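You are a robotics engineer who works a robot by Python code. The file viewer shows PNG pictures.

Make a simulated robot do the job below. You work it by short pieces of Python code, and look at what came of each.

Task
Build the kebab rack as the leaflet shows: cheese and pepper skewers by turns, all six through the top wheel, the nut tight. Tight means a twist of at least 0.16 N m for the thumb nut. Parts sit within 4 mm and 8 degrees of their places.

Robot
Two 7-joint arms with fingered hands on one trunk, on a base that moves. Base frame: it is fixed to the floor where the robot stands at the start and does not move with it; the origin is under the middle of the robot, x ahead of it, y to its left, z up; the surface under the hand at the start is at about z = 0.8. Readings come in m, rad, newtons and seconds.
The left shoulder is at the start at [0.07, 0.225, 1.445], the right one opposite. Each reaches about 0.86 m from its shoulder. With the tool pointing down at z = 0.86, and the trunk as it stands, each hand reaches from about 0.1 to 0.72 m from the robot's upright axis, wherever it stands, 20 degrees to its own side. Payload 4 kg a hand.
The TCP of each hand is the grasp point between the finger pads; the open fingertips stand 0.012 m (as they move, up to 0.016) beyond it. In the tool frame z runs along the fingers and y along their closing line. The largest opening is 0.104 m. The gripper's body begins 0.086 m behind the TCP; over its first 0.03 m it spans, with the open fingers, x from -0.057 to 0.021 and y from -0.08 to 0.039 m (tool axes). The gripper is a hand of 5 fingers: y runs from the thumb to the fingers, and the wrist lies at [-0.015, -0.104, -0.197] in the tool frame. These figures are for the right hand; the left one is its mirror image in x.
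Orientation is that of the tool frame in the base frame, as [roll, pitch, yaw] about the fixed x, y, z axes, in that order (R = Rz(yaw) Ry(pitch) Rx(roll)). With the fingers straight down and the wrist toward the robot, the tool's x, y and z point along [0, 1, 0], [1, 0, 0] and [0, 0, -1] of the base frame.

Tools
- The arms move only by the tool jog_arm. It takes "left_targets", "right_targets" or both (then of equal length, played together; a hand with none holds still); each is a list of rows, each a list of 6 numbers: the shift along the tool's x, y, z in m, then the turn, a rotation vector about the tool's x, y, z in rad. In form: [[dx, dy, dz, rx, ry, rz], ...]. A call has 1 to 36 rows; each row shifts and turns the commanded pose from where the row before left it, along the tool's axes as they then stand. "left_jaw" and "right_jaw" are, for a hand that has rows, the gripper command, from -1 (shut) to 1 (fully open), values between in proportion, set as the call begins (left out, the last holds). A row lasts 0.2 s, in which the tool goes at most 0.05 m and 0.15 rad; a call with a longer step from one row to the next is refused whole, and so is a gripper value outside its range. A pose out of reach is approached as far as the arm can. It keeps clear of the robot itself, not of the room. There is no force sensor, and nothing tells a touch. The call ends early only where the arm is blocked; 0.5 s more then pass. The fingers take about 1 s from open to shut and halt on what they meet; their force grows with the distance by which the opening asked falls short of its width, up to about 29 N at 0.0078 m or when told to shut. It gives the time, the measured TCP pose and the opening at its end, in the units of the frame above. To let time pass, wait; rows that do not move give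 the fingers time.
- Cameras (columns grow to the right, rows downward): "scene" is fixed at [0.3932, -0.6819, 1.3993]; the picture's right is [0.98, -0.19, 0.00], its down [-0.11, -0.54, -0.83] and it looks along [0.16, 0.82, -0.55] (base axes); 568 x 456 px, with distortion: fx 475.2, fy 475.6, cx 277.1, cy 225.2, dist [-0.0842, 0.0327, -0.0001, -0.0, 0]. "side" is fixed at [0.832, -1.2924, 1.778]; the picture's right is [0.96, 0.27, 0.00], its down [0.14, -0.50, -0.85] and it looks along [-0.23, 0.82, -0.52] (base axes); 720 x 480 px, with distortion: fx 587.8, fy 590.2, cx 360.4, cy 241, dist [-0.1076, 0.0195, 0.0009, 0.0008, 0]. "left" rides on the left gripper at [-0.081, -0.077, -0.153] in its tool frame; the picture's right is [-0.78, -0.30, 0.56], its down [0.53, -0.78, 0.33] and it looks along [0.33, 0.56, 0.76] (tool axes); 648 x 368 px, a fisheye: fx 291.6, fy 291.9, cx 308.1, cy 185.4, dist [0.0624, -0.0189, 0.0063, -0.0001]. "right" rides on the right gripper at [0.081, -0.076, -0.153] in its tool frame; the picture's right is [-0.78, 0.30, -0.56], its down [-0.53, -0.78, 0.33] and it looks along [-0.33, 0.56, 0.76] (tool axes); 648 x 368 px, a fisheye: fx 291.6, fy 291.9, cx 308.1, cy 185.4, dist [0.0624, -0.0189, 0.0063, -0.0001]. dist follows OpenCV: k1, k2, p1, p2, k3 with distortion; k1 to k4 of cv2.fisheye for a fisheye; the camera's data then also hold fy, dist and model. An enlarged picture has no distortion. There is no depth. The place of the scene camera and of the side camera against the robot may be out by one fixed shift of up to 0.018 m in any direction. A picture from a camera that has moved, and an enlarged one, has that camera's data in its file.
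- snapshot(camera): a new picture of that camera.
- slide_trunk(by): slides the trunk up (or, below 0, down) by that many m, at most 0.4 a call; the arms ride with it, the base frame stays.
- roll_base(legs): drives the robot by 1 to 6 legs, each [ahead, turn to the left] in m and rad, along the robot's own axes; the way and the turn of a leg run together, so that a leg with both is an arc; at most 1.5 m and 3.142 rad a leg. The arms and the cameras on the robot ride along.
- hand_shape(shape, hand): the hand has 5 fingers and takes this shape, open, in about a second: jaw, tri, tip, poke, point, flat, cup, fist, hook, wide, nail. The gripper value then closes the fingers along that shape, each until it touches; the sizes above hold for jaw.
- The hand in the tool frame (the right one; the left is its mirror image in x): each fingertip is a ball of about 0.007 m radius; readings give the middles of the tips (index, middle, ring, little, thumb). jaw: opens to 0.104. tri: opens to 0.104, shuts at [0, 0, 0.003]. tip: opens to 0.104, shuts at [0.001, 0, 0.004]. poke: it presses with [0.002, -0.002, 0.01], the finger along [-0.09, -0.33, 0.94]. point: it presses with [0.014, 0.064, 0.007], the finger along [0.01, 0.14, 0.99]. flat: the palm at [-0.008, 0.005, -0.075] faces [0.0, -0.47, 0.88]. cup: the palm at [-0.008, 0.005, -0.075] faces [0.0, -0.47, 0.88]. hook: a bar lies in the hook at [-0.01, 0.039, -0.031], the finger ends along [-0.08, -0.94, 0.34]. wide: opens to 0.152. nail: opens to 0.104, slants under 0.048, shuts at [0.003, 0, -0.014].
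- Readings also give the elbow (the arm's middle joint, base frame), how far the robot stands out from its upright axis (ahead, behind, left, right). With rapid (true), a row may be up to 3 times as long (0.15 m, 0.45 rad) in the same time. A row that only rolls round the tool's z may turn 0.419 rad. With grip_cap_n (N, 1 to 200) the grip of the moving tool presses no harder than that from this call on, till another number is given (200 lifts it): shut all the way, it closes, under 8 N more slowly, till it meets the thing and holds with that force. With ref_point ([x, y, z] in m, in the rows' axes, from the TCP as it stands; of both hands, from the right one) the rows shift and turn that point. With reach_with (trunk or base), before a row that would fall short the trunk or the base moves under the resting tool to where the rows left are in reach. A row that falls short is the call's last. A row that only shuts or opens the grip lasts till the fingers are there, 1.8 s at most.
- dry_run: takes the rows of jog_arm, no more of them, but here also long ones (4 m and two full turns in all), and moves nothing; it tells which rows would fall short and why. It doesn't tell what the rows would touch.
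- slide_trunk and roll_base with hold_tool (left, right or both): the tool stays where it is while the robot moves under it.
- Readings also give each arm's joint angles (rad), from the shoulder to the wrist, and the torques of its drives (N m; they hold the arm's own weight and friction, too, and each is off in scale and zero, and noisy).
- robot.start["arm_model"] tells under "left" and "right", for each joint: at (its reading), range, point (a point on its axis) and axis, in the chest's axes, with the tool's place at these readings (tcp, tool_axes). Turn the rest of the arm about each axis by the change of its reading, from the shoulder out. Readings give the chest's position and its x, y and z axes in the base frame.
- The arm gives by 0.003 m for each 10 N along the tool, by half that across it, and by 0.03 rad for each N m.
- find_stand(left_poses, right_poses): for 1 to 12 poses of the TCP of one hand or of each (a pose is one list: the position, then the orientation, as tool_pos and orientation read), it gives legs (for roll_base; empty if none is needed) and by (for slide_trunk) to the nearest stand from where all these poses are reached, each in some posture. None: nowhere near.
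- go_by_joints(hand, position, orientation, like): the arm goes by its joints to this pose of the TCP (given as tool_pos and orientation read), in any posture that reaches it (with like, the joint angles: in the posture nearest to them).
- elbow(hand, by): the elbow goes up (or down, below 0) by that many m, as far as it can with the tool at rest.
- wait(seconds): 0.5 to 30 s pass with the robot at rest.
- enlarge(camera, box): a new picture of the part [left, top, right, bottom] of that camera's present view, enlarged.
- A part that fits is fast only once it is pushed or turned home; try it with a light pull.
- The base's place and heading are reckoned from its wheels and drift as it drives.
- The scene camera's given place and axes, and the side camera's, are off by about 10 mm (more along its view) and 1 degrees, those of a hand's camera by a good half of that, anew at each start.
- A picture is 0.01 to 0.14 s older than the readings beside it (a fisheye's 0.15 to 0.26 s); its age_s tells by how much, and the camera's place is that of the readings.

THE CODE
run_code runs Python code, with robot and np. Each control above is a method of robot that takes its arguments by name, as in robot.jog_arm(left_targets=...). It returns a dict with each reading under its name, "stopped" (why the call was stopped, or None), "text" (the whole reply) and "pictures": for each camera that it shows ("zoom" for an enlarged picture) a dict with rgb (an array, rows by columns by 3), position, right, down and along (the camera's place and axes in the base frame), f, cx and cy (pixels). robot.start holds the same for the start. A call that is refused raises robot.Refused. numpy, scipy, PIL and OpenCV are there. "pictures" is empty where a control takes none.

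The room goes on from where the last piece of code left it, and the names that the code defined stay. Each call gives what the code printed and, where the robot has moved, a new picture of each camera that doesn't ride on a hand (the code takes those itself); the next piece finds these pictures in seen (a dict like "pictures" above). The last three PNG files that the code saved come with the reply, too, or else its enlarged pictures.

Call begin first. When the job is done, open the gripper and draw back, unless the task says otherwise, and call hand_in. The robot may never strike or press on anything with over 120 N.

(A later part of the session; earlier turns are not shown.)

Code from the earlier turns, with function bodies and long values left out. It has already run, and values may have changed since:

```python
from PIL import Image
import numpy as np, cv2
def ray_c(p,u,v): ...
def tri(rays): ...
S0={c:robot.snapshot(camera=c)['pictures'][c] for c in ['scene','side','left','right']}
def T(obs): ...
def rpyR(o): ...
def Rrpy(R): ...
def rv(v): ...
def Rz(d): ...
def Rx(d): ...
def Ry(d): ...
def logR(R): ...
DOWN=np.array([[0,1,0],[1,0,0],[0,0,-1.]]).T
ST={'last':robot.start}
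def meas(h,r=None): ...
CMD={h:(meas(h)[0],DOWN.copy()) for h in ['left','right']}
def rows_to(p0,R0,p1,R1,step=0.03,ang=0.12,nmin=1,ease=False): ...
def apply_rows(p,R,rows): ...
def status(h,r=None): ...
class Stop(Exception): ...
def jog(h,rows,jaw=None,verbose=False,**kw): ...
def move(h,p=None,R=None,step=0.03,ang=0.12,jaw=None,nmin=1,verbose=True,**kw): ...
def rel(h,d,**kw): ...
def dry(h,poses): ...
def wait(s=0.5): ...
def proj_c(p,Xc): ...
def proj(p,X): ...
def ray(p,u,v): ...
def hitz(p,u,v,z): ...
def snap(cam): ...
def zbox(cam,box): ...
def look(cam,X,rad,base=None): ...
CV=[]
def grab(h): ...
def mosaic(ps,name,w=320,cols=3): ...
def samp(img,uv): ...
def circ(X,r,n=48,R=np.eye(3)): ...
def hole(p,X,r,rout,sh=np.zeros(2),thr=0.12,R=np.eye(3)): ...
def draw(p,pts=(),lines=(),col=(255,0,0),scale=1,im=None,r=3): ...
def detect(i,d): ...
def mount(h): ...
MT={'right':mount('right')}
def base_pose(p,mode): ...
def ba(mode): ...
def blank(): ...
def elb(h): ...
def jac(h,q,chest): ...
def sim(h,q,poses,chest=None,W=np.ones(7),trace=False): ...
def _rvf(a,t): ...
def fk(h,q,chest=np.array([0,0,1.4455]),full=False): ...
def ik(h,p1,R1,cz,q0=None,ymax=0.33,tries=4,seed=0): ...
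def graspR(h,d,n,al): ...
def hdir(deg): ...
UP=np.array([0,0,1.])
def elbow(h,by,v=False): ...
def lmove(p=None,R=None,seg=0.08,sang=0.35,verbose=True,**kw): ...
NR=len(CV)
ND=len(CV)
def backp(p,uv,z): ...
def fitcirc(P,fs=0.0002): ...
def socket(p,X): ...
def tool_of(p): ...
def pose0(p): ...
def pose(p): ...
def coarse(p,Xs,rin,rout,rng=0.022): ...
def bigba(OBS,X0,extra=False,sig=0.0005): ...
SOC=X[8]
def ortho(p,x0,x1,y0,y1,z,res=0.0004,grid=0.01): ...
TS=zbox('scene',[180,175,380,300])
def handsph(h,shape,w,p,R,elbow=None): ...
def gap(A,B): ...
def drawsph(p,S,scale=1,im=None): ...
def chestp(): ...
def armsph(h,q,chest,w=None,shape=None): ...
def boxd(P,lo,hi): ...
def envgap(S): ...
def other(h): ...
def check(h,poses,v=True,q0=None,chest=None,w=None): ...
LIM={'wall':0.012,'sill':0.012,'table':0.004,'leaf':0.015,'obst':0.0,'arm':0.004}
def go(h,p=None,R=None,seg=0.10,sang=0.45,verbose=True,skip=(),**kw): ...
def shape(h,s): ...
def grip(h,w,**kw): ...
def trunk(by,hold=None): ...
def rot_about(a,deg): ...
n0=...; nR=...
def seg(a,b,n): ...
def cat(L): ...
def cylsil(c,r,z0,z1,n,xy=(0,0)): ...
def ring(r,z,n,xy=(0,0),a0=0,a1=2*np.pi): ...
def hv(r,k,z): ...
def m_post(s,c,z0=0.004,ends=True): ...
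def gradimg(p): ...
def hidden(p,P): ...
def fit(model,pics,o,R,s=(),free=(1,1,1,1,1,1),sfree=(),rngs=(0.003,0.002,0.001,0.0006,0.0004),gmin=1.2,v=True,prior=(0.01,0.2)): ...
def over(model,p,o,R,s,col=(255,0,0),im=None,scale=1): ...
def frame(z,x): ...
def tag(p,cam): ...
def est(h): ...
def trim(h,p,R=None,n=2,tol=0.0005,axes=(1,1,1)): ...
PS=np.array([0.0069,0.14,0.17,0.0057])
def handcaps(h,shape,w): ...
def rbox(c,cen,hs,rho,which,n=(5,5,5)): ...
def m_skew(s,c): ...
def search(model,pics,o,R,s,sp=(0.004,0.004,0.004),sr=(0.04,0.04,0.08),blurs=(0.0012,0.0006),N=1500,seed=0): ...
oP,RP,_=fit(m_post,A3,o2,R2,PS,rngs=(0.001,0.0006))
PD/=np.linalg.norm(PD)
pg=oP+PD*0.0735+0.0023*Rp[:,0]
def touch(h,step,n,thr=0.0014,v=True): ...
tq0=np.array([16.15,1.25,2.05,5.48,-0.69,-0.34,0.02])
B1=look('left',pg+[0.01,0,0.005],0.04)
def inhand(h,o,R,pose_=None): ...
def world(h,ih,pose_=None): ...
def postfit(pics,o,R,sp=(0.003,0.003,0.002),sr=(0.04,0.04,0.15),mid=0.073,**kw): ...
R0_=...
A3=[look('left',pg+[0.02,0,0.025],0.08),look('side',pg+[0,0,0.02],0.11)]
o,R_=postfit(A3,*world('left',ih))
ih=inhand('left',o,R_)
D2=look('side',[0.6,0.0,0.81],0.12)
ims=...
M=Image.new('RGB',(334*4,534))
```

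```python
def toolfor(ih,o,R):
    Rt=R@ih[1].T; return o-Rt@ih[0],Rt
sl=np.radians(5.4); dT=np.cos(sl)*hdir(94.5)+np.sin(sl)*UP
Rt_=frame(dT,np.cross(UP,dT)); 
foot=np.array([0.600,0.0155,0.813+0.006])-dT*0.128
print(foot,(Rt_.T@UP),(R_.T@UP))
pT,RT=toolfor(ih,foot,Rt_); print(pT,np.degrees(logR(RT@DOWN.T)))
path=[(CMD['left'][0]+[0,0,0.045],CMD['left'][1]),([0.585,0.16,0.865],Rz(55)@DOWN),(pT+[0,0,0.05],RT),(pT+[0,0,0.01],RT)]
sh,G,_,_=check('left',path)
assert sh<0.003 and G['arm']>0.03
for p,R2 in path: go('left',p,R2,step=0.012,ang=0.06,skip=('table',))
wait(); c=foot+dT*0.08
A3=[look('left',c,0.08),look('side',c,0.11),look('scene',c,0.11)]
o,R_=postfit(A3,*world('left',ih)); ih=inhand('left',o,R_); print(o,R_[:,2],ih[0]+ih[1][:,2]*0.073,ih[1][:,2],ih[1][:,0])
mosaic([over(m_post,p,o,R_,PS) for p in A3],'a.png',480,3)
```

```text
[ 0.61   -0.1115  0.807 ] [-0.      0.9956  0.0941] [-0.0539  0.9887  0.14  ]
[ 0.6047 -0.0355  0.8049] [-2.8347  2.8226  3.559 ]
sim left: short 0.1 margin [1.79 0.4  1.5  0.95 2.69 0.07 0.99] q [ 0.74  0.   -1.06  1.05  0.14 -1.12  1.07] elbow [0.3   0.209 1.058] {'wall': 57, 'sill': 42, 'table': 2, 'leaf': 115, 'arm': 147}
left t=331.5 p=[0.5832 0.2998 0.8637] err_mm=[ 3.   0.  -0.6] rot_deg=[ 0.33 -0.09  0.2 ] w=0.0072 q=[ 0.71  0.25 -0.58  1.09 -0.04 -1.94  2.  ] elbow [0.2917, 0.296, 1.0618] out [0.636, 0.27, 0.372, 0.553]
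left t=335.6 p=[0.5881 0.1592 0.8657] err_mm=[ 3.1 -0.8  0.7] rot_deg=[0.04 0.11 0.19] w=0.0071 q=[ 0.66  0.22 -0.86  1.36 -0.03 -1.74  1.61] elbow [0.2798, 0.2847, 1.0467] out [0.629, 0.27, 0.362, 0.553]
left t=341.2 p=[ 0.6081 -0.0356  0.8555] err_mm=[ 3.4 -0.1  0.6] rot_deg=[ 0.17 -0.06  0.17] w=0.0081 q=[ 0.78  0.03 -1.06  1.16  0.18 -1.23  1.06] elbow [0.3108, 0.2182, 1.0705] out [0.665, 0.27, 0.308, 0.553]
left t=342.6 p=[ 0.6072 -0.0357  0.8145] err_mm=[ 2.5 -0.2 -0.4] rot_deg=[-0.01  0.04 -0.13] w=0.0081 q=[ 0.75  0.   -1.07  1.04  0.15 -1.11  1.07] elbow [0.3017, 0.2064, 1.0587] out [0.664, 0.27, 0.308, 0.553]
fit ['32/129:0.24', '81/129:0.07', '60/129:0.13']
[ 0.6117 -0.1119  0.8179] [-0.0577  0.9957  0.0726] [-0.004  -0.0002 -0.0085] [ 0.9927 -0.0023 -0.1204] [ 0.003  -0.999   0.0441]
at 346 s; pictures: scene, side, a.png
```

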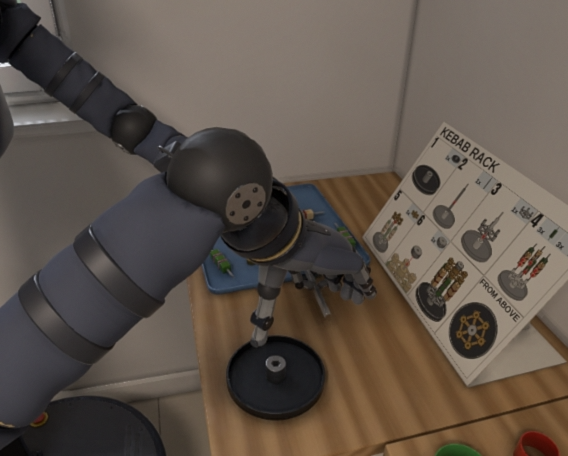

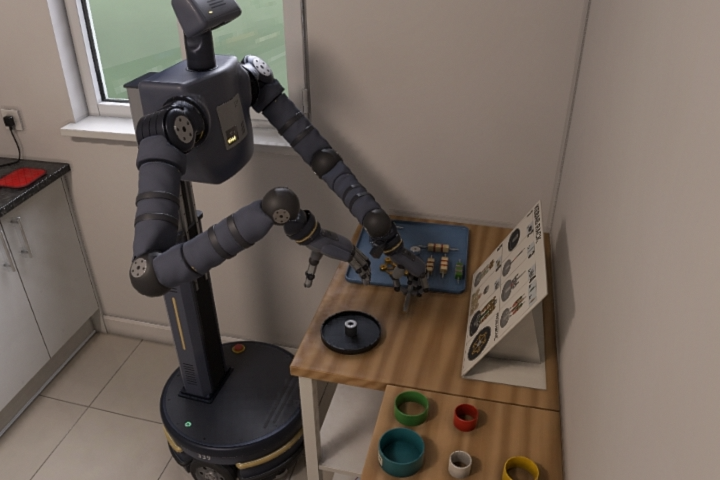

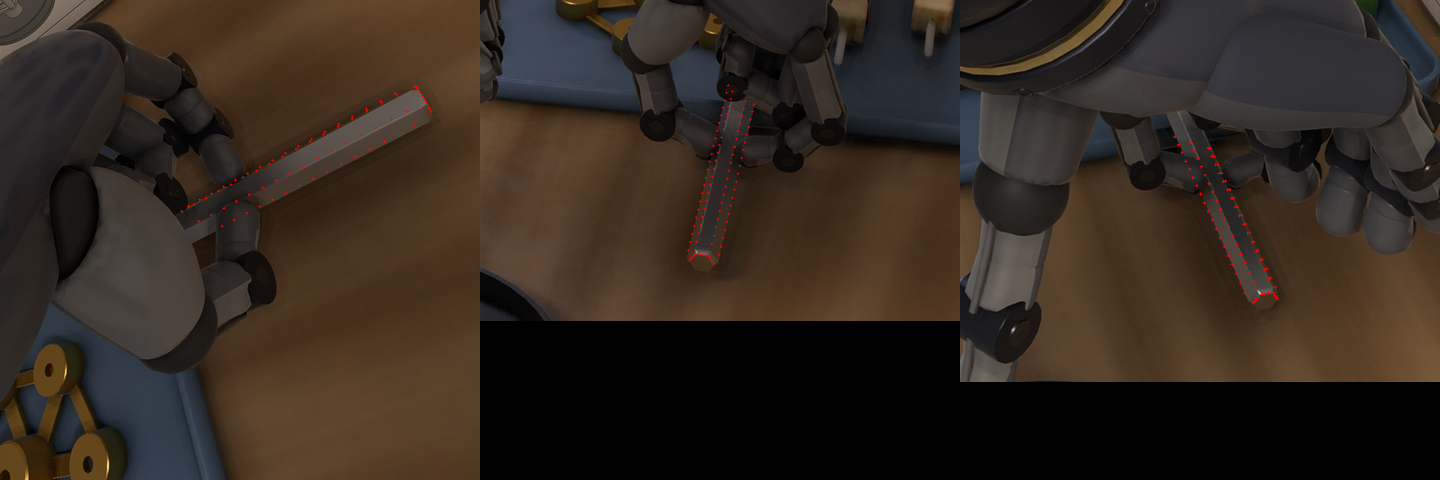

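```python
def force(h,dt):
    "force on the tool (N, base frame) from a change of the joint torques"
    p,R,J,_=jac(h,np.array(ST['last'][h+'_joint angles']),chestp()); W=1/np.array([0.2,0.25,0.1,0.1,0.025,0.025,0.025])
    A=np.vstack([J.T*W[:,None],np.c_[np.zeros((3,3)),np.eye(3)/0.15]]); x=np.linalg.lstsq(A,np.r_[-np.array(dt)*W,0,0,0],rcond=None)[0]; return x
def tq(h): return np.array(ST['last'][h+'_joint torques'])
def touch(h,step,n,thr=0.0014,fthr=3.0,v=True,d=(0,0,-1)):
    "go on in steps till the hand lags behind its aim or the torques show a push"
    d=np.array(d,float); wait(0.5); e0=(est(h)[0]-CMD[h][0])@-d; t0=tq(h)
    for i in range(n):
        rel(h,d*step,verbose=False); wait(0.5); pe=est(h)[0]; lag=(pe-CMD[h][0])@-d-e0; F=force(h,tq(h)-t0)
        if v: print(f'p {pe} lag {lag*1000:.1f} F {F[:3].round(1)} M {F[3:].round(2)}')
        if F[:3]@-d>fthr or lag>thr+0.001: return True
    return False
rel('left',[0,0,-0.006],step=0.003,verbose=False)
print(touch('left',0.001,8,fthr=2.0))
A3=[look('left',c,0.08),look('side',c,0.11),look('scene',c,0.11)]
o,R_=postfit(A3,*world('left',ih)); print(o,R_[:,2],R_[:,0])
mosaic([over(m_post,p,o,R_,PS) for p in A3[:2]],'a.png',400,3)
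```

```text
p [ 0.6092 -0.0368  0.8077] lag 0.9 F [-0.   0.3 -0. ] M [-0.04 -0.01 -0.03]
p [ 0.6076 -0.0356  0.8059] lag 0.1 F [ 0.3  0.1 -0.3] M [-0.03 -0.01 -0.04]
p [ 0.6086 -0.036   0.8047] lag -0.1 F [-0.4  0.5  0.6] M [-0.05 -0.02 -0.03]
p [ 0.6088 -0.0361  0.8041] lag 0.3 F [-0.7  0.7  1. ] M [-0.07 -0.11 -0.05]
p [ 0.6088 -0.0365  0.8042] lag 1.4 F [-0.7  1.4  2.2] M [-0.16 -0.05 -0.08]
True
fit ['58/129:0.16', '77/129:0.09', '59/129:0.21']
[ 0.6142 -0.1126  0.8057] [-0.0793  0.9904  0.1128] [-0.9967 -0.0806  0.007 ]
at 357 s; pictures: scene, side, a.png
```

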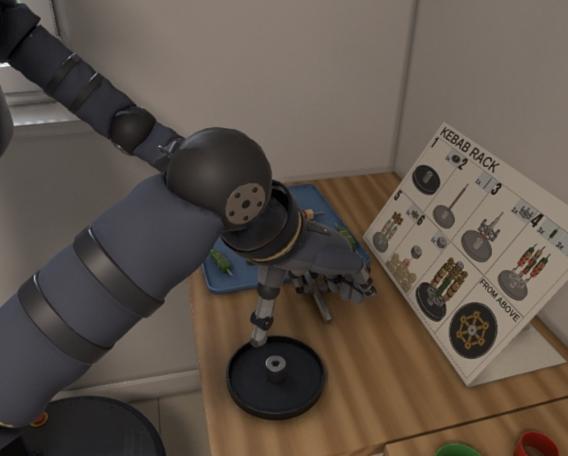

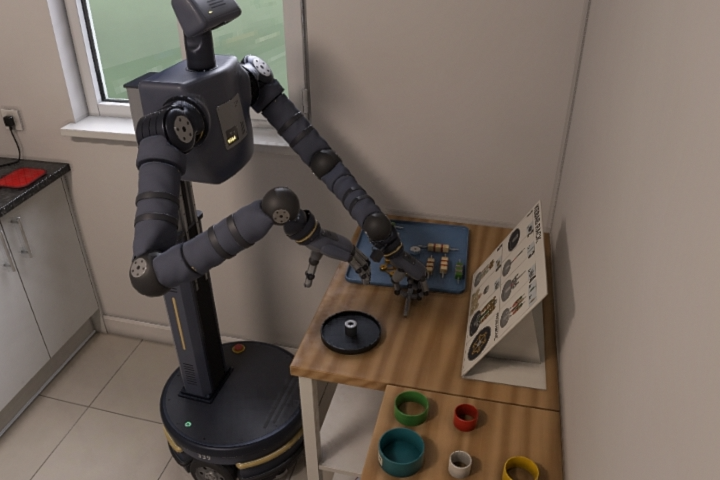

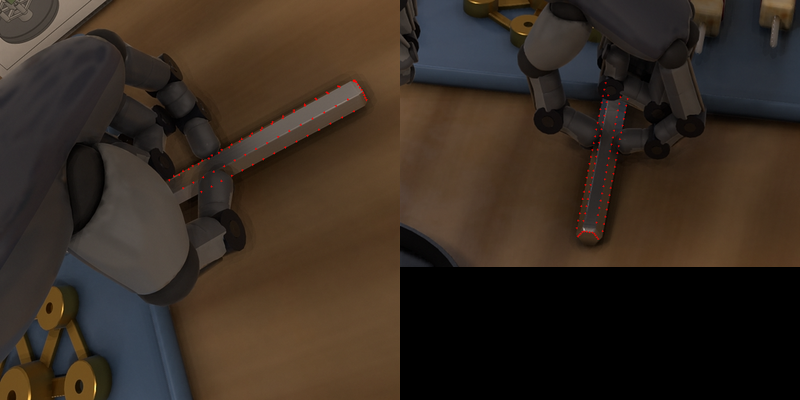

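```python
rel('left',[0,0,0.0007],verbose=False); grip('left',0.028); wait()
move('left',CMD['left'][0]+[0,0,0.05],step=0.01); wait()
A3=[look('left',c,0.1)]
go('left',[0.56,0.10,0.92],Rz(-20)@DOWN); wait(); A3+=[look('left',c,0.1)]
shape('left','tri'); grip('left',0.036,grip_cap_n=12)
go('left',[0.54,0.25,0.97],Rz(0)@DOWN)
shape('right','tri'); grip('right',0.024); wait()
A3+=[look('side',c,0.11),look('scene',c,0.11)]
oP,RP=postfit(A3,o,R_); print(oP,RP[:,2],RP[:,0])
mosaic([over(m_post,p,oP,RP,PS) for p in A3[:3]],'a.png',400,3)
PD=RP[:,2]; n0=frame(PD,UP)[:,0]; nR=rot_about(PD,-24)@n0; print(nR)
RgR=graspR('right',PD,nR,0); pgR=oP+PD*0.104-0.0025*RgR[:,2]
check('right',[([0.52,-0.12,0.95],RgR),(pgR-0.05*RgR[:,2],RgR),(pgR,RgR)])
```

```text
left t=363.0 p=[ 0.6083 -0.0365  0.8553] err_mm=[ 3.6 -1.   0.7] rot_deg=[-0.01 -0.01 -0.07] w=0.0281 q=[ 0.78  0.03 -1.05  1.15  0.19 -1.22  1.06]
left t=365.9 p=[0.5866 0.0311 0.8879] err_mm=[ 4.2 -1.1  0.6] rot_deg=[-0.16 -0.17  0.26] w=0.0281 q=[ 0.72  0.28 -1.    1.5   0.31 -1.24  0.83] elbow [0.2902, 0.3012, 1.0618] out [0.649, 0.27, 0.379, 0.553]
sim left: short 0.0 margin [1.85 0.72 1.57 0.76 2.34 0.77 2.2 ] q [ 0.7   0.55 -0.96  1.75  0.52 -1.19  0.6 ] elbow [0.266 0.384 1.08 ] {'wall': -32, 'sill': 7, 'table': 79, 'leaf': 164, 'arm': 235}
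Traceback (most recent call last):
  File "code50", line 5, in <module>
    go('left',[0.56,0.10,0.92],Rz(-20)@DOWN); wait(); A3+=[look('left',c,0.1)]
    ~~^^^^^^^^^^^^^^^^^^^^^^^^^^^^^^^^^^^^^^
  File "code25", line 41, in go
    if bad or sh>0.003: print(status(h),elb(h)); check(h,[(pt,Rt)]); raise Stop(f'{h} segment {i}/{n} not run: {bad} short {sh:.4f}')
                                                                     ^^^^^^^^^^^^^^^^^^^^^^^^^^^^^^^^^^^^^^^^^^^^^^^^^^^^^^^^^^^^^^^^
Stop: left segment 2/2 not run: {'wall': -0.0328, 'sill': 0.0078} short 0.0000
at 366 s; pictures: scene, side, 640_zoom.png
```

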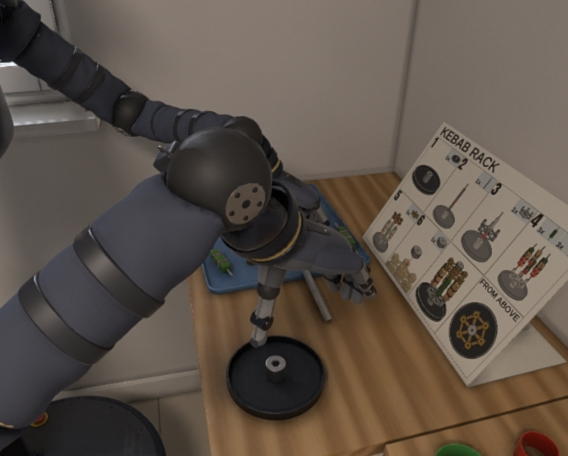

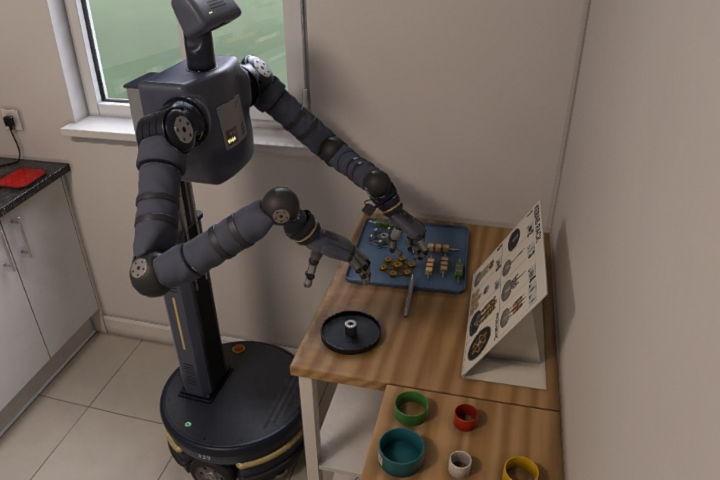

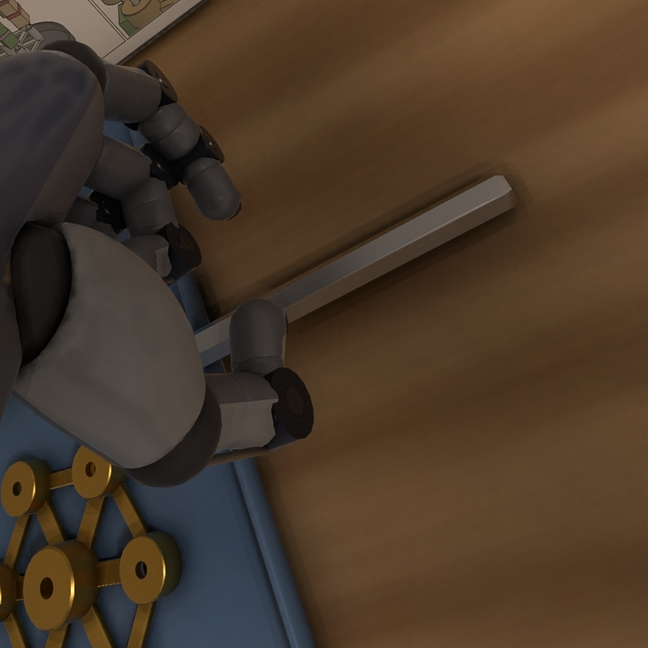

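```python
r=robot.elbow(hand='left',by=-0.02); ST['last']=r; print(r['text'][:300]); print(status('left'),elb('left'))
r=robot.elbow(hand='left',by=-0.02); ST['last']=r; print(r['text'][:200]); print(status('left'),elb('left'))
blank()
```

```text
time_s: 368.7
left_tool_pos: [0.5864, 0.0309, 0.8879]
left_orientation: [-3.122, 0.03, 1.43]
left_width: 0.0281
left_shape: nail
left_fingertips: [[-0.0019, 0.0209, -0.0143], [0.0089, -0.0039, -0.047], [0.0254, -0.007, -0.0546], [0.0359, -0.0085, -0.0623], [-0.003, -0.0215, -0.0155]]
left_joint angl
left t=368.7 p=[0.5864 0.0309 0.8879] err_mm=[ 4.  -1.3  0.6] rot_deg=[-0.22 -0.16  0.14] w=0.0281 q=[ 0.65  0.23 -0.88  1.51  0.25 -1.27  0.73] elbow [0.2748, 0.2847, 1.044] out [0.649, 0.27, 0.362, 0.553]
time_s: 369.6
left_tool_pos: [0.5861, 0.0307, 0.8879]
left_orientation: [-3.12, 0.03, 1.431]
left_width: 0.0281
left_shape: nail
left_fingertips: [[-0.0019, 0.0209, -0.0143], [0.0089, -0.0039, -0.047]
left t=369.6 p=[0.5861 0.0307 0.8879] err_mm=[ 3.7 -1.5  0.6] rot_deg=[-0.21 -0.05  0.2 ] w=0.0281 q=[ 0.55  0.14 -0.71  1.5   0.15 -1.3   0.59] elbow [0.2578, 0.2615, 1.0256] out [0.649, 0.27, 0.331, 0.553]
at 370 s; pictures: scene, side, a.png
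```

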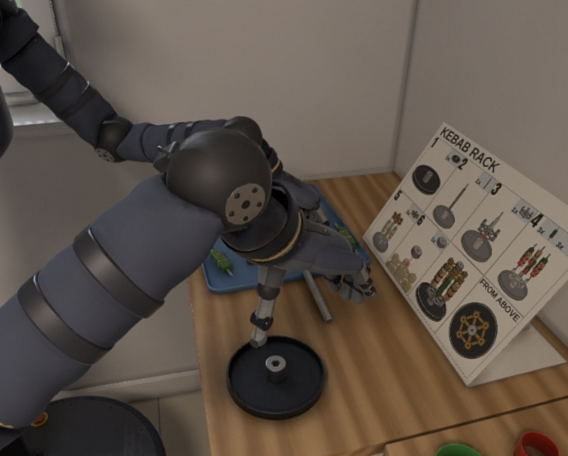

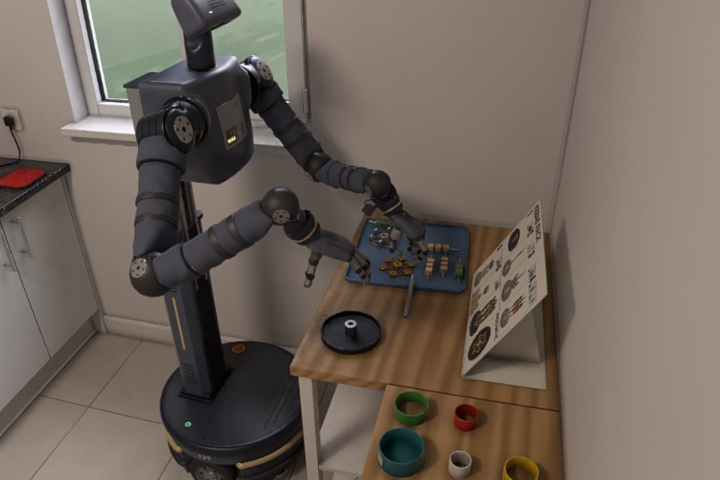

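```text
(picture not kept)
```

```python
def sync(h,k=0.8):
    "book-keeping only: bring my record of the commanded pose to what the free hand reads"
    pe,Re=est(h); CMD[h]=(CMD[h][0]+k*(pe-CMD[h][0]),CMD[h][1])
def go(h,p=None,R=None,seg=0.10,sang=0.45,verbose=True,skip=(),**kw):
    p0,R0=CMD[h]; p1=p0 if p is None else np.array(p,float); R1=R0 if R is None else R
    if h=='left': seg=min(seg,0.06)
    w=logR(R0.T@R1); n=max(1,int(np.ceil(np.linalg.norm(p1-p0)/seg)),int(np.ceil(np.linalg.norm(w)/sang)))
    for i in range(1,n+1):
        pt,Rt=p0+(p1-p0)*i/n,R0@rv(w*i/n)
        for k in range(5):
            sh,G,q,tr=check(h,[(pt,Rt)],False)
            if h=='right' or min(G['wall'],G['sill'])>0.03 or tr[-1][1][1]<0.27: break
            e0=ST['last']['left_elbow'][1]; elbow(h,-0.02)
            if ST['last']['left_elbow'][1]>e0-0.002: sh,G,q,tr=check(h,[(pt,Rt)],False); break
        bad={k:round(float(G[k]),4) for k in G if G[k]<LIM[k] and k not in skip}
        if bad or sh>0.003: print(status(h),elb(h)); check(h,[(pt,Rt)]); blank(); raise Stop(f'{h} segment {i}/{n} not run: {bad} short {sh:.4f}')
        move(h,pt,Rt,verbose=False,**kw)
    if verbose: print(status(h),elb(h))
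sync('left')
go('left',[0.56,0.10,0.92],Rz(-20)@DOWN); wait(); A3+=[look('left',c,0.1)]
shape('left','tri'); grip('left',0.036,grip_cap_n=12)
go('left',[0.56,0.24,0.98],Rz(0)@DOWN)
shape('right','tri'); grip('right',0.024); wait()
A3+=[look('side',c,0.11),look('scene',c,0.11)]
oP,RP=postfit(A3,o,R_); print(oP,RP[:,2],RP[:,0])
mosaic([over(m_post,p,oP,RP,PS) for p in A3[:3]],'a.png',400,3)
PD=RP[:,2]; n0=frame(PD,UP)[:,0]; nR=rot_about(PD,-24)@n0; print(nR)
RgR=graspR('right',PD,nR,0); pgR=oP+PD*0.104-0.0025*RgR[:,2]
_=check('right',[([0.52,-0.12,0.95],RgR),(pgR-0.05*RgR[:,2],RgR),(pgR,RgR)])
```

```text
left t=375.8 p=[0.5596 0.1    0.9204] err_mm=[-0.4 -0.   0.4] rot_deg=[ 0.02 -0.11  0.02] w=0.0281 q=[ 0.4   0.22 -0.45  1.75  0.29 -1.37  0.17] elbow [0.2124, 0.2917, 1.0039] out [0.62, 0.27, 0.358, 0.553]
left t=386.6 p=[0.5606 0.2417 0.9782] err_mm=[ 0.6  1.7 -1.8] rot_deg=[ 0.06  0.03 -0.16] w=0.0372 q=[ 0.36  0.23 -0.08  1.9   0.2  -1.6   0.14] elbow [0.2038, 0.2973, 0.9994] out [0.622, 0.27, 0.358, 0.553]
fit ['50/129:0.26', '90/129:0.18', '124/129:0.03', '19/129:0.07']
[ 0.6148 -0.1119  0.8056] [-0.0879  0.9896  0.1135] [-0.9961 -0.0872 -0.0114]
[-0.396  -0.1393  0.9076]
sim right: short 0.0 margin [1.14 0.28 2.14 0.34 1.79 0.56 2.38] q [ 0.18 -0.12 -0.38  1.35 -0.47 -0.55  0.62] elbow [ 0.147 -0.177  0.977] {'wall': 350, 'sill': 378, 'table': 1, 'leaf': 120, 'arm': 144}
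at 390 s; pictures: scene, side, a.png
```

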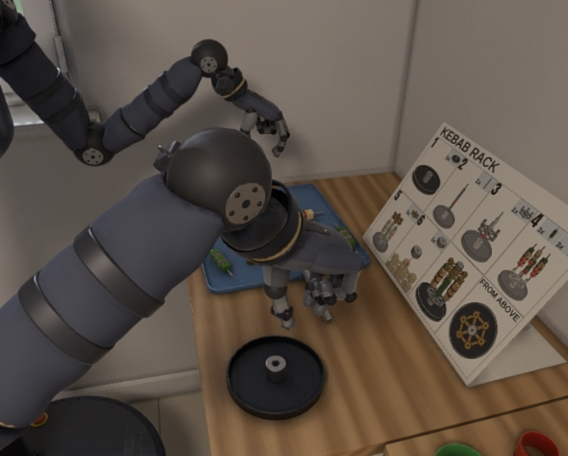

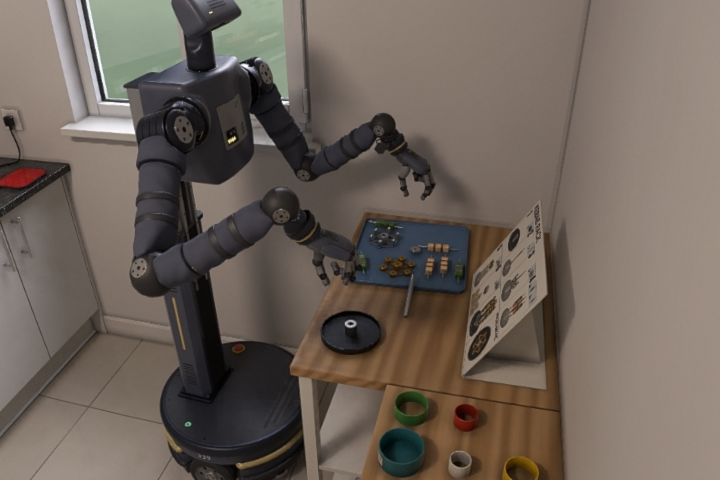

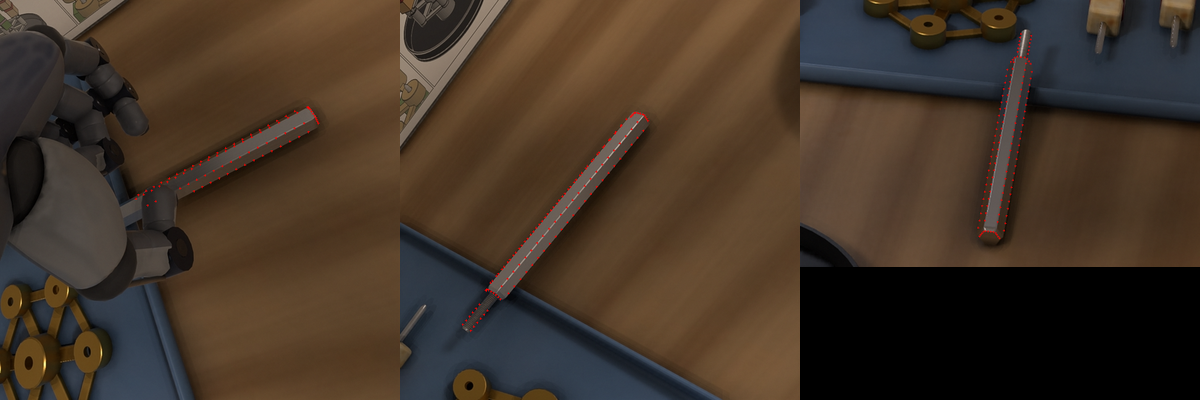

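```python
pgR=oP+PD*0.104-0.003*RgR[:,2]
grip('right',0.023)
go('right',[0.52,-0.12,0.95],RgR); wait(); sync('right'); go('right',pgR-0.03*RgR[:,2]); wait()
A3=[look('right',c+0.03*PD,0.08),look('side',c,0.11),look('scene',c,0.11),look('left',c,0.11)]
o,R_=postfit(A3,oP,RP,sr=(0.02,0.02,0.03)); print(o-oP,R_[:,2]-RP[:,2])
assert np.linalg.norm(o-oP)<0.003
go('right',pgR-0.008*RgR[:,2],step=0.008); trim('right',pgR-0.008*RgR[:,2],RgR)
rel('right',0.005*RgR[:,2],step=0.003,verbose=False); touch('right',0.0015,2,d=RgR[:,2],fthr=1.5)
print(inhand('right',oP+PD*0.104,RP))
mosaic([look('right',pgR,0.04),look('side',pgR,0.08),look('scene',pgR,0.06)],'a.png',450,3)
```

```text
right t=393.8 p=[ 0.5207 -0.1208  0.9506] err_mm=[ 0.7 -0.8  0.6] rot_deg=[-0.08 -0.22  0.07] w=0.0216 q=[-0.01  0.22 -0.35  2.1  -0.1  -0.98  0.46] elbow [0.0866, -0.288, 0.9711] out [0.623, 0.27, 0.358, 0.354]
right t=396.5 p=[ 0.5927 -0.0135  0.8479] err_mm=[0.1 0.  0.6] rot_deg=[-0.09 -0.16  0.19] w=0.0216 q=[ 0.3   0.14 -0.74  1.49 -0.43 -0.77  0.99] elbow [0.1781, -0.2584, 0.9828] out [0.635, 0.27, 0.358, 0.33]
fit ['48/117:0.13', '90/129:0.09', '67/129:0.15', '44/117:0.34']
[-0.0002  0.0003 -0.0004] [ 0.0007 -0.0002  0.0018]
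right t=398.0 p=[ 0.6007 -0.0091  0.8273] err_mm=[-0.6  1.4 -0. ] rot_deg=[-0.09 -0.16  0.19] w=0.0216 q=[ 0.32  0.12 -0.74  1.39 -0.48 -0.71  1.04] elbow [0.1878, -0.248, 0.9873] out [0.644, 0.27, 0.358, 0.324]
trim right left over mm [-0.8  1.2  0.2]
p [ 0.605  -0.011   0.8209] lag -0.5 F [-1.  -1.8  0.6] M [ 0.18 -0.03  0.24]
p [ 0.6062 -0.0113  0.8198] lag -0.4 F [-0.1 -1.   0.7] M [0.07 0.14 0.11]
(array([ 0.002 , -0.0014,  0.0024]), array([[ 0.0026,  0.    ,  1.    ],
       [-0.9193,  0.3936,  0.0024],
       [-0.3936, -0.9193,  0.001 ]]))
at 404 s; pictures: scene, side, a.png
```

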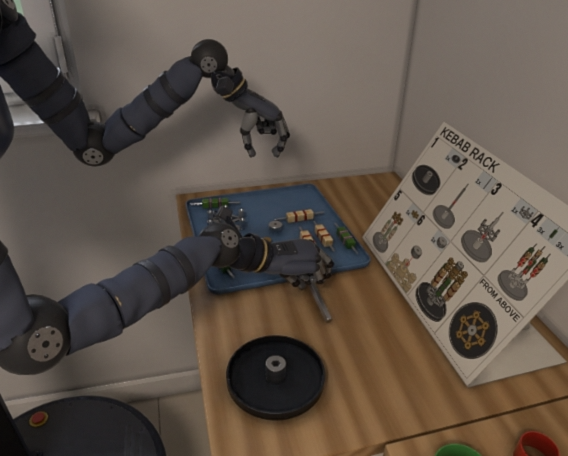

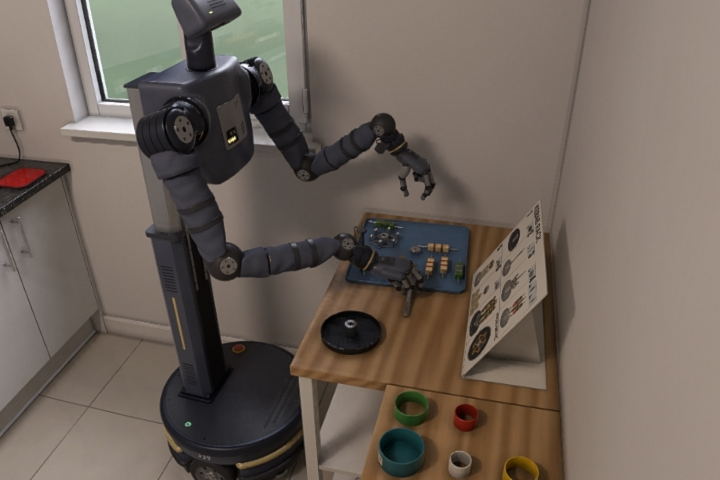

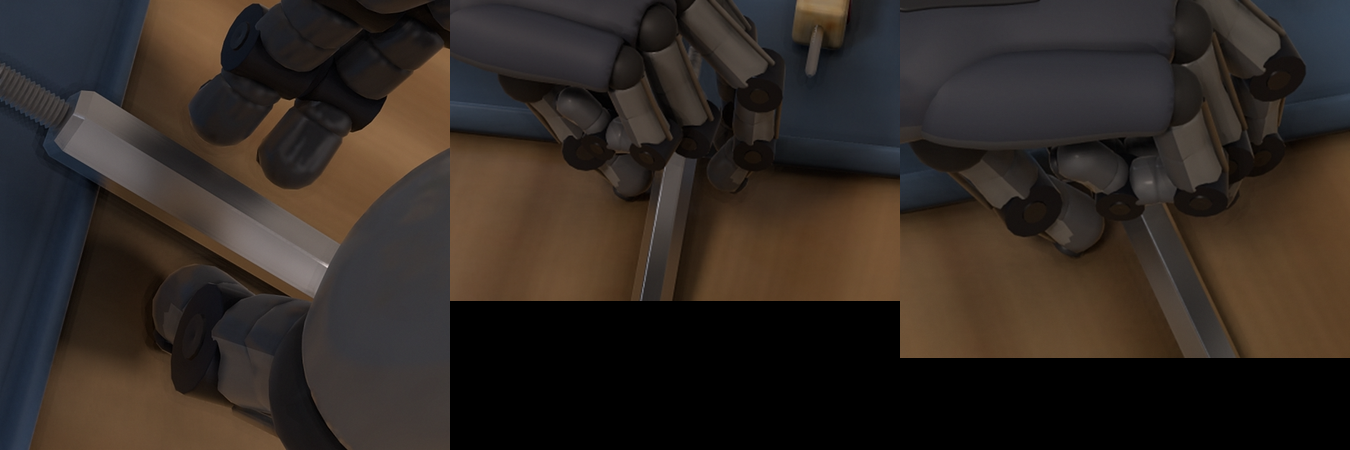

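```python
grip('right',0,grip_cap_n=7); wait(); print(ST['last']['right_fingertips'])
jog('right',[[0]*6]*3,jaw=-1,grip_cap_n=25); wait(); print(ST['last']['right_fingertips'])
ihR=inhand('right',oP,RP); ihR=(ihR[0]+[0,0.0014,0],ihR[1])
rel('right',[0,0,0.015],step=0.005); wait(); print(ST['last']['right_fingertips'])
c=oP+PD*0.085+[0,0,0.015]
A3=[look('right',c+0.04*PD,0.06),look('side',c,0.11),look('scene',c,0.11),look('left',c,0.11)]
o,R_=postfit(A3,*world('right',ihR),mid=0.104,sr=(0.04,0.04,0.15)); ihR=inhand('right',o,R_); print(ihR[0]+ihR[1][:,2]*0.104,ihR[1])
mosaic([over(m_post,p,o,R_,PS) for p in A3],'a.png',380,4)
```

```text
[[0.0088, 0.0103, 0.0042], [-0.0078, 0.0098, 0.0037], [-0.0247, -0.0071, -0.0617], [-0.0355, -0.0078, -0.0672], [-0.0003, -0.013, 0.0026]]
[[0.007, 0.0087, 0.0042], [-0.0049, 0.0098, 0.0039], [-0.0248, -0.0049, -0.0646], [-0.0371, -0.0056, -0.0702], [0.0002, -0.0105, 0.0032]]
right t=408.4 p=[ 0.604  -0.0105  0.8353] err_mm=[-1.5  1.  -0.2] rot_deg=[-0.2  -0.11 -0.02] w=0.0038 q=[ 0.33  0.12 -0.74  1.4  -0.44 -0.72  1.01]
[[0.007, 0.0087, 0.0042], [-0.0053, 0.0084, 0.0043], [-0.0252, -0.0054, -0.066], [-0.0371, -0.0056, -0.0702], [0.0002, -0.0105, 0.0032]]
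fit ['39/117:0.09', '69/129:0.08', '70/129:0.09', '41/117:0.20']
[0.0021 0.     0.0033] [[-0.0256 -0.0484  0.9985]
 [-0.8621  0.5067  0.0025]
 [-0.5061 -0.8607 -0.0547]]
at 409 s; pictures: scene, side, a.png
```

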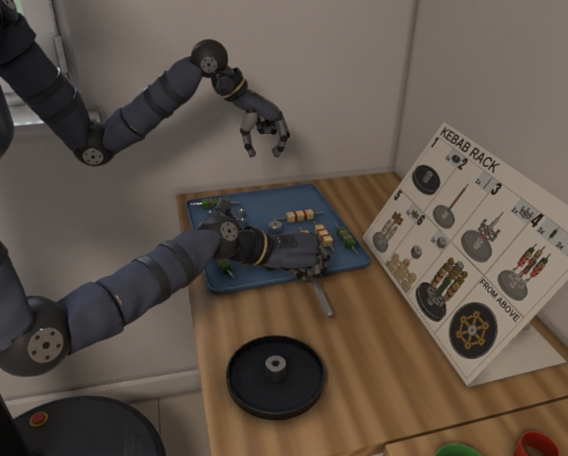

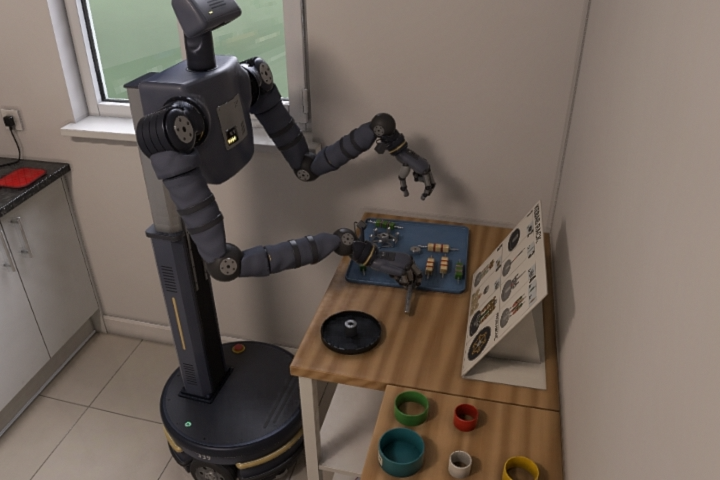

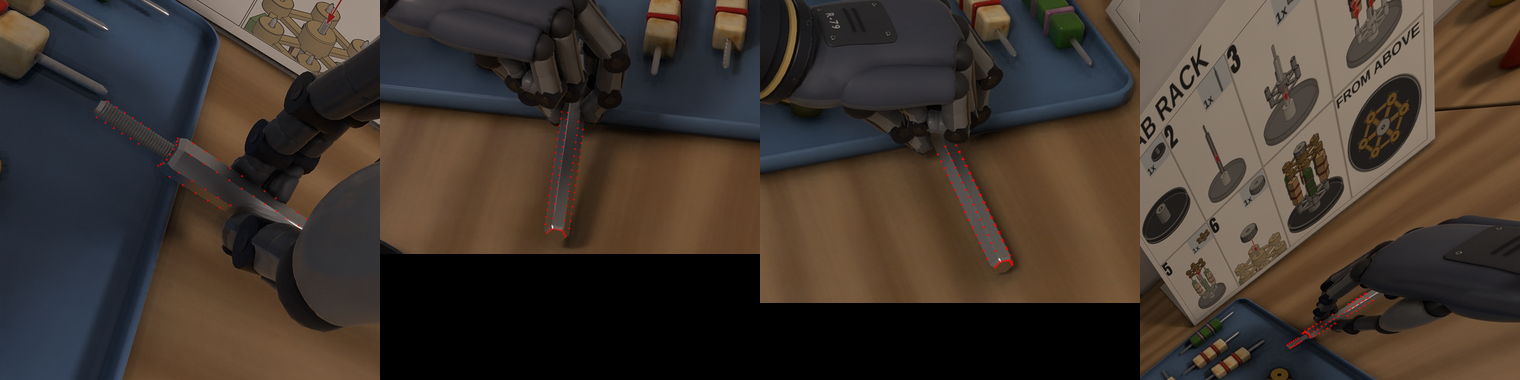

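```python
def m_sock(s,c):
    "s: hex corner radius (inner), outer radius"
    L=[seg(hv(s[0],k,0)*0.85+hv(s[0],k+1,0)*0.15,hv(s[0],k,0)*0.15+hv(s[0],k+1,0)*0.85,6) for k in range(6)]+[ring(s[1],-0.0003,36)]
    return cat(L)
dv=[d['z'][2] for d in CV[ND:]]
oD,RD=search(m_sock,dv,SOC,Rz(-9),[0.0075,0.0148],sp=(0.0005,0.0005,0.0005),sr=(0,0,0.15))
oD,RD,sD=fit(m_sock,dv,oD,RD,[0.0075,0.0148],free=(1,1,1,0,0,1),sfree=[0,1],rngs=(0.001,0.0006,0.0004)); print(oD,np.degrees(logR(RD)),sD)
over(m_sock,dv[1],oD,RD,sD).crop((280,220,560,500)).resize((560,560)).save('a.png')
def viewpose(h,X,az,el,dist,Rnat,uv=None):
    t,Rm=MT[h]; uv=uv or ((455,185) if h=='left' else (165,185)); dc=Rm@ray_c(S0[h],*uv)
    dw=-(np.cos(np.radians(el))*hdir(az)+np.sin(np.radians(el))*UP); a=Rnat@dc; ax=np.cross(a,dw)
    R=rv(ax/np.linalg.norm(ax)*np.arccos(np.clip(a@dw,-1,1)))@Rnat
    return np.array(X)-dw*dist-R@t,R
PHI=np.degrees(logR(RD)[2])
Rup=Rz(PHI)
best=None
for k in range(6):
    pI,RI=toolfor(ihR,oD+[0,0,0.012],Rz(PHI+60*k)); azh=np.degrees(np.arctan2(-RI[1,2],-RI[0,2]))%360
    if 200<azh<260: KK=k; print(k,azh,pI)
pI,RI=toolfor(ihR,oD+[0,0,0.012],Rz(PHI+60*KK))
pathR=[(CMD['right'][0]+[-0.01,-0.01,0.10],CMD['right'][1]),([0.56,-0.14,0.98],CMD['right'][1]@rv(0.6*logR(CMD['right'][1].T@RI))),(pI+[0.0,0,0.03],RI),(pI,RI),(pI-[0,0,0.045],RI)]
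_=check('right',pathR); print(dry('right',pathR)['text'][:300])
for az,el,dist in [(110,35,0.27),(100,40,0.27),(90,35,0.27),(120,40,0.25)]:
    pv,Rv=viewpose('left',oD+[0,0,0.03],az,el,dist,Rz(-55)@DOWN); ok,q,e,m=ik('left',pv,Rv,1.292,tries=1,ymax=0.29); print(az,el,pv,np.degrees(logR(Rv@DOWN.T)).round(0),ok,q.round(2),e,gap(armsph('left',q,chestp()),armsph('right',_[2],chestp())))
```

```text
fit ['72/72:0.10', '72/72:0.15', '56/72:0.08', '72/72:0.17', '60/72:0.15', '72/72:0.04']
[ 0.4971 -0.2155  0.8378] [ 0.      0.     -8.8613] [0.0073 0.015 ]
3 230.6838005251411 [ 0.4949 -0.2181  0.9518]
sim right: short 0.0 margin [0.8  0.53 1.83 0.55 2.45 1.   1.47] q [-0.29  0.46 -0.2   1.68  0.39  0.23  1.53] elbow [ 0.002 -0.368  1.004] {'wall': 353, 'sill': 387, 'table': 30, 'leaf': 140, 'arm': 97}
every row is in reach
right fingertips at the last pose, as now bent (base frame): [[0.504, -0.219, 0.914], [0.504, -0.22, 0.901], [0.448, -0.266, 0.885], [0.444, -0.269, 0.874], [0.488, -0.207, 0.907]]
110 35 [ 0.5562 -0.0987  0.9254] [-24. -26. -54.] True [ 0.54  0.24 -0.84  1.44  1.17 -0.53 -0.5 ] [0.248  0.29   1.0214] 0.10212058311736574
100 40 [ 0.5733 -0.1074  0.9223] [-26. -16. -57.] True [ 0.76  0.24 -1.02  1.25  1.45 -0.58 -0.53] [0.3017 0.2858 1.0645] 0.10267844713479357
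90 35 [ 0.5875 -0.1104  0.9032] [-35. -13. -60.] True [ 0.76  0.09 -0.84  0.92  1.73 -0.8  -0.93] [0.3065 0.2397 1.0618] 0.10809720849168108
120 40 [ 0.5495 -0.1161  0.9309] [-15. -27. -52.] True [ 0.6   0.25 -1.    1.55  0.61 -0.53  0.05] [0.2618 0.29   1.031 ] 0.08521212416837995
at 409 s; pictures: scene, side, a.png
```

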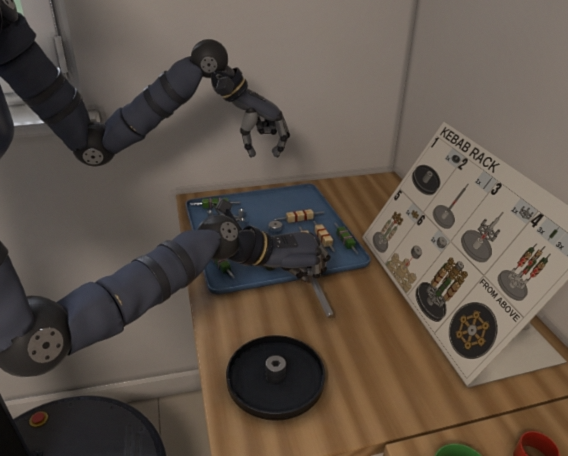

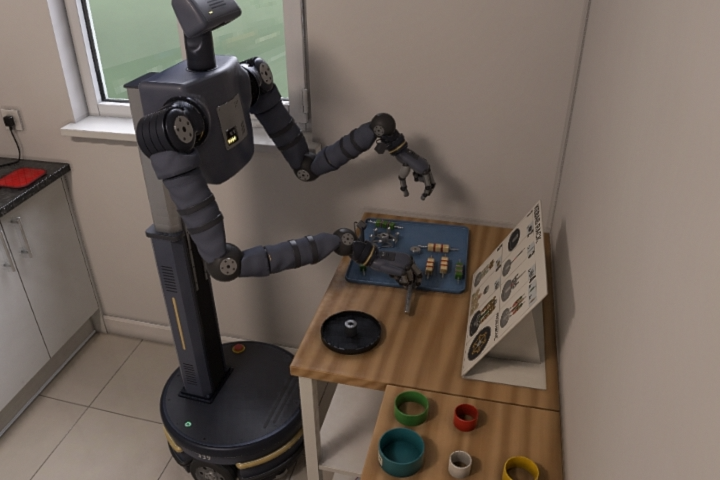

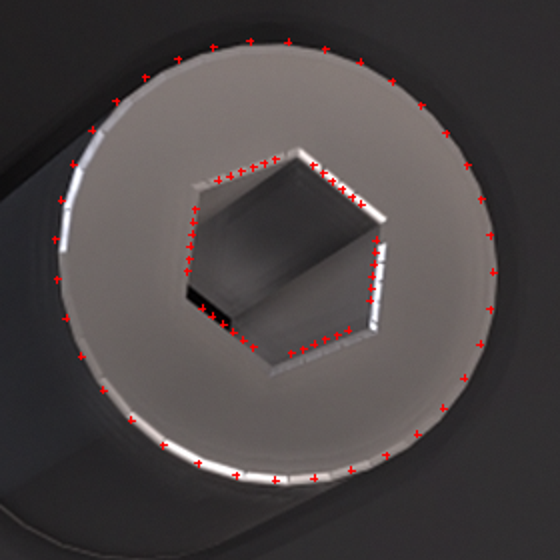

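```python
for p,R2 in pathR[:3]: go('right',p,R2,step=0.015,ang=0.07)
wait(); sync('right'); go('right',pI,RI,step=0.01)
pv,Rv=viewpose('left',oD+[0,0,0.04],105,35,0.27,Rz(-55)@DOWN); VP1=(pv,Rv)
go('left',[0.57,0.05,0.96],Rz(-25)@DOWN); go('left',pv,Rv); wait()
c=oD+[0,0,0.08]
A3=[look('left',c,0.1),look('left',oD+[0,0,0.012],0.035),look('side',c,0.12),look('scene',c,0.13),look('right',c+[0,0,0.07],0.05)]
o,R_=postfit(A3,*world('right',ihR),mid=0.104,sr=(0.04,0.04,0.05)); ihR=inhand('right',o,R_); print(o-oD,np.degrees(logR(R_@Rz(PHI+60*KK).T)),ihR[0]+ihR[1][:,2]*0.104,ihR[1])
mosaic([over(m_sock,p,oD,RD,sD,col=(0,255,0),im=over(m_post,p,o,R_,PS)) for p in A3[:4]],'a.png',560,2)
```

```text
right t=411.5 p=[ 0.5963 -0.0214  0.9334] err_mm=[ 0.8  0.1 -2.1] rot_deg=[-0.08 -0.21  0.08] w=0.0038 q=[ 0.42  0.23 -0.79  1.72 -0.24 -1.02  0.93] elbow [0.2134, -0.2866, 1.0031] out [0.633, 0.27, 0.358, 0.359]
right t=415.3 p=[ 0.56   -0.1404  0.9796] err_mm=[ 0.  -0.4 -0.4] rot_deg=[-0.25  0.1   0.08] w=0.0050 q=[-0.01  0.46 -0.33  1.95  0.07 -0.46  1.36] elbow [0.0853, -0.3673, 0.9975] out [0.623, 0.27, 0.358, 0.438]
right t=419.0 p=[ 0.495  -0.2163  0.9818] err_mm=[ 0.1  1.8 -0. ] rot_deg=[-0.4  -0.19 -0.12] w=0.0050 q=[-0.35  0.45 -0.09  1.95  0.32  0.    1.59] elbow [-0.0138, -0.3677, 1.0083] out [0.623, 0.27, 0.358, 0.437]
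right t=420.8 p=[ 0.4942 -0.2183  0.9528] err_mm=[-0.7 -0.2  1. ] rot_deg=[-0.41 -0.2  -0.  ] w=0.0054 q=[-0.34  0.45 -0.12  1.85  0.32  0.09  1.58] elbow [-0.0083, -0.3664, 1.0055] out [0.623, 0.27, 0.358, 0.436]
left t=425.3 p=[0.5687 0.0501 0.9573] err_mm=[-1.3  0.1 -2.7] rot_deg=[0.17 0.09 0.2 ] w=0.0372 q=[ 0.56  0.21 -0.59  1.72  0.36 -1.43  0.23] elbow [0.2567, 0.2783, 1.0294] out [0.632, 0.27, 0.351, 0.437]
left t=429.6 p=[ 0.5633 -0.0984  0.9303] err_mm=[-1.3  2.2  0.5] rot_deg=[ 0.27 -0.07 -0.15] w=0.0372 q=[ 0.55  0.19 -0.75  1.37  1.28 -0.64 -0.63] elbow [0.2532, 0.271, 1.024] out [0.619, 0.27, 0.351, 0.437]
fit ['99/129:0.09', '46/129:0.08', '71/129:0.07', '33/117:0.23', '36/117:0.12']
[0.0029 0.0048 0.0108] [ 2.761  -1.8325  6.917 ] [-0.      0.0005  0.0034] [[-0.0543 -0.102   0.9933]
 [-0.7939  0.6078  0.019 ]
 [-0.6056 -0.7875 -0.1139]]
at 430 s; pictures: scene, side, a.png
```

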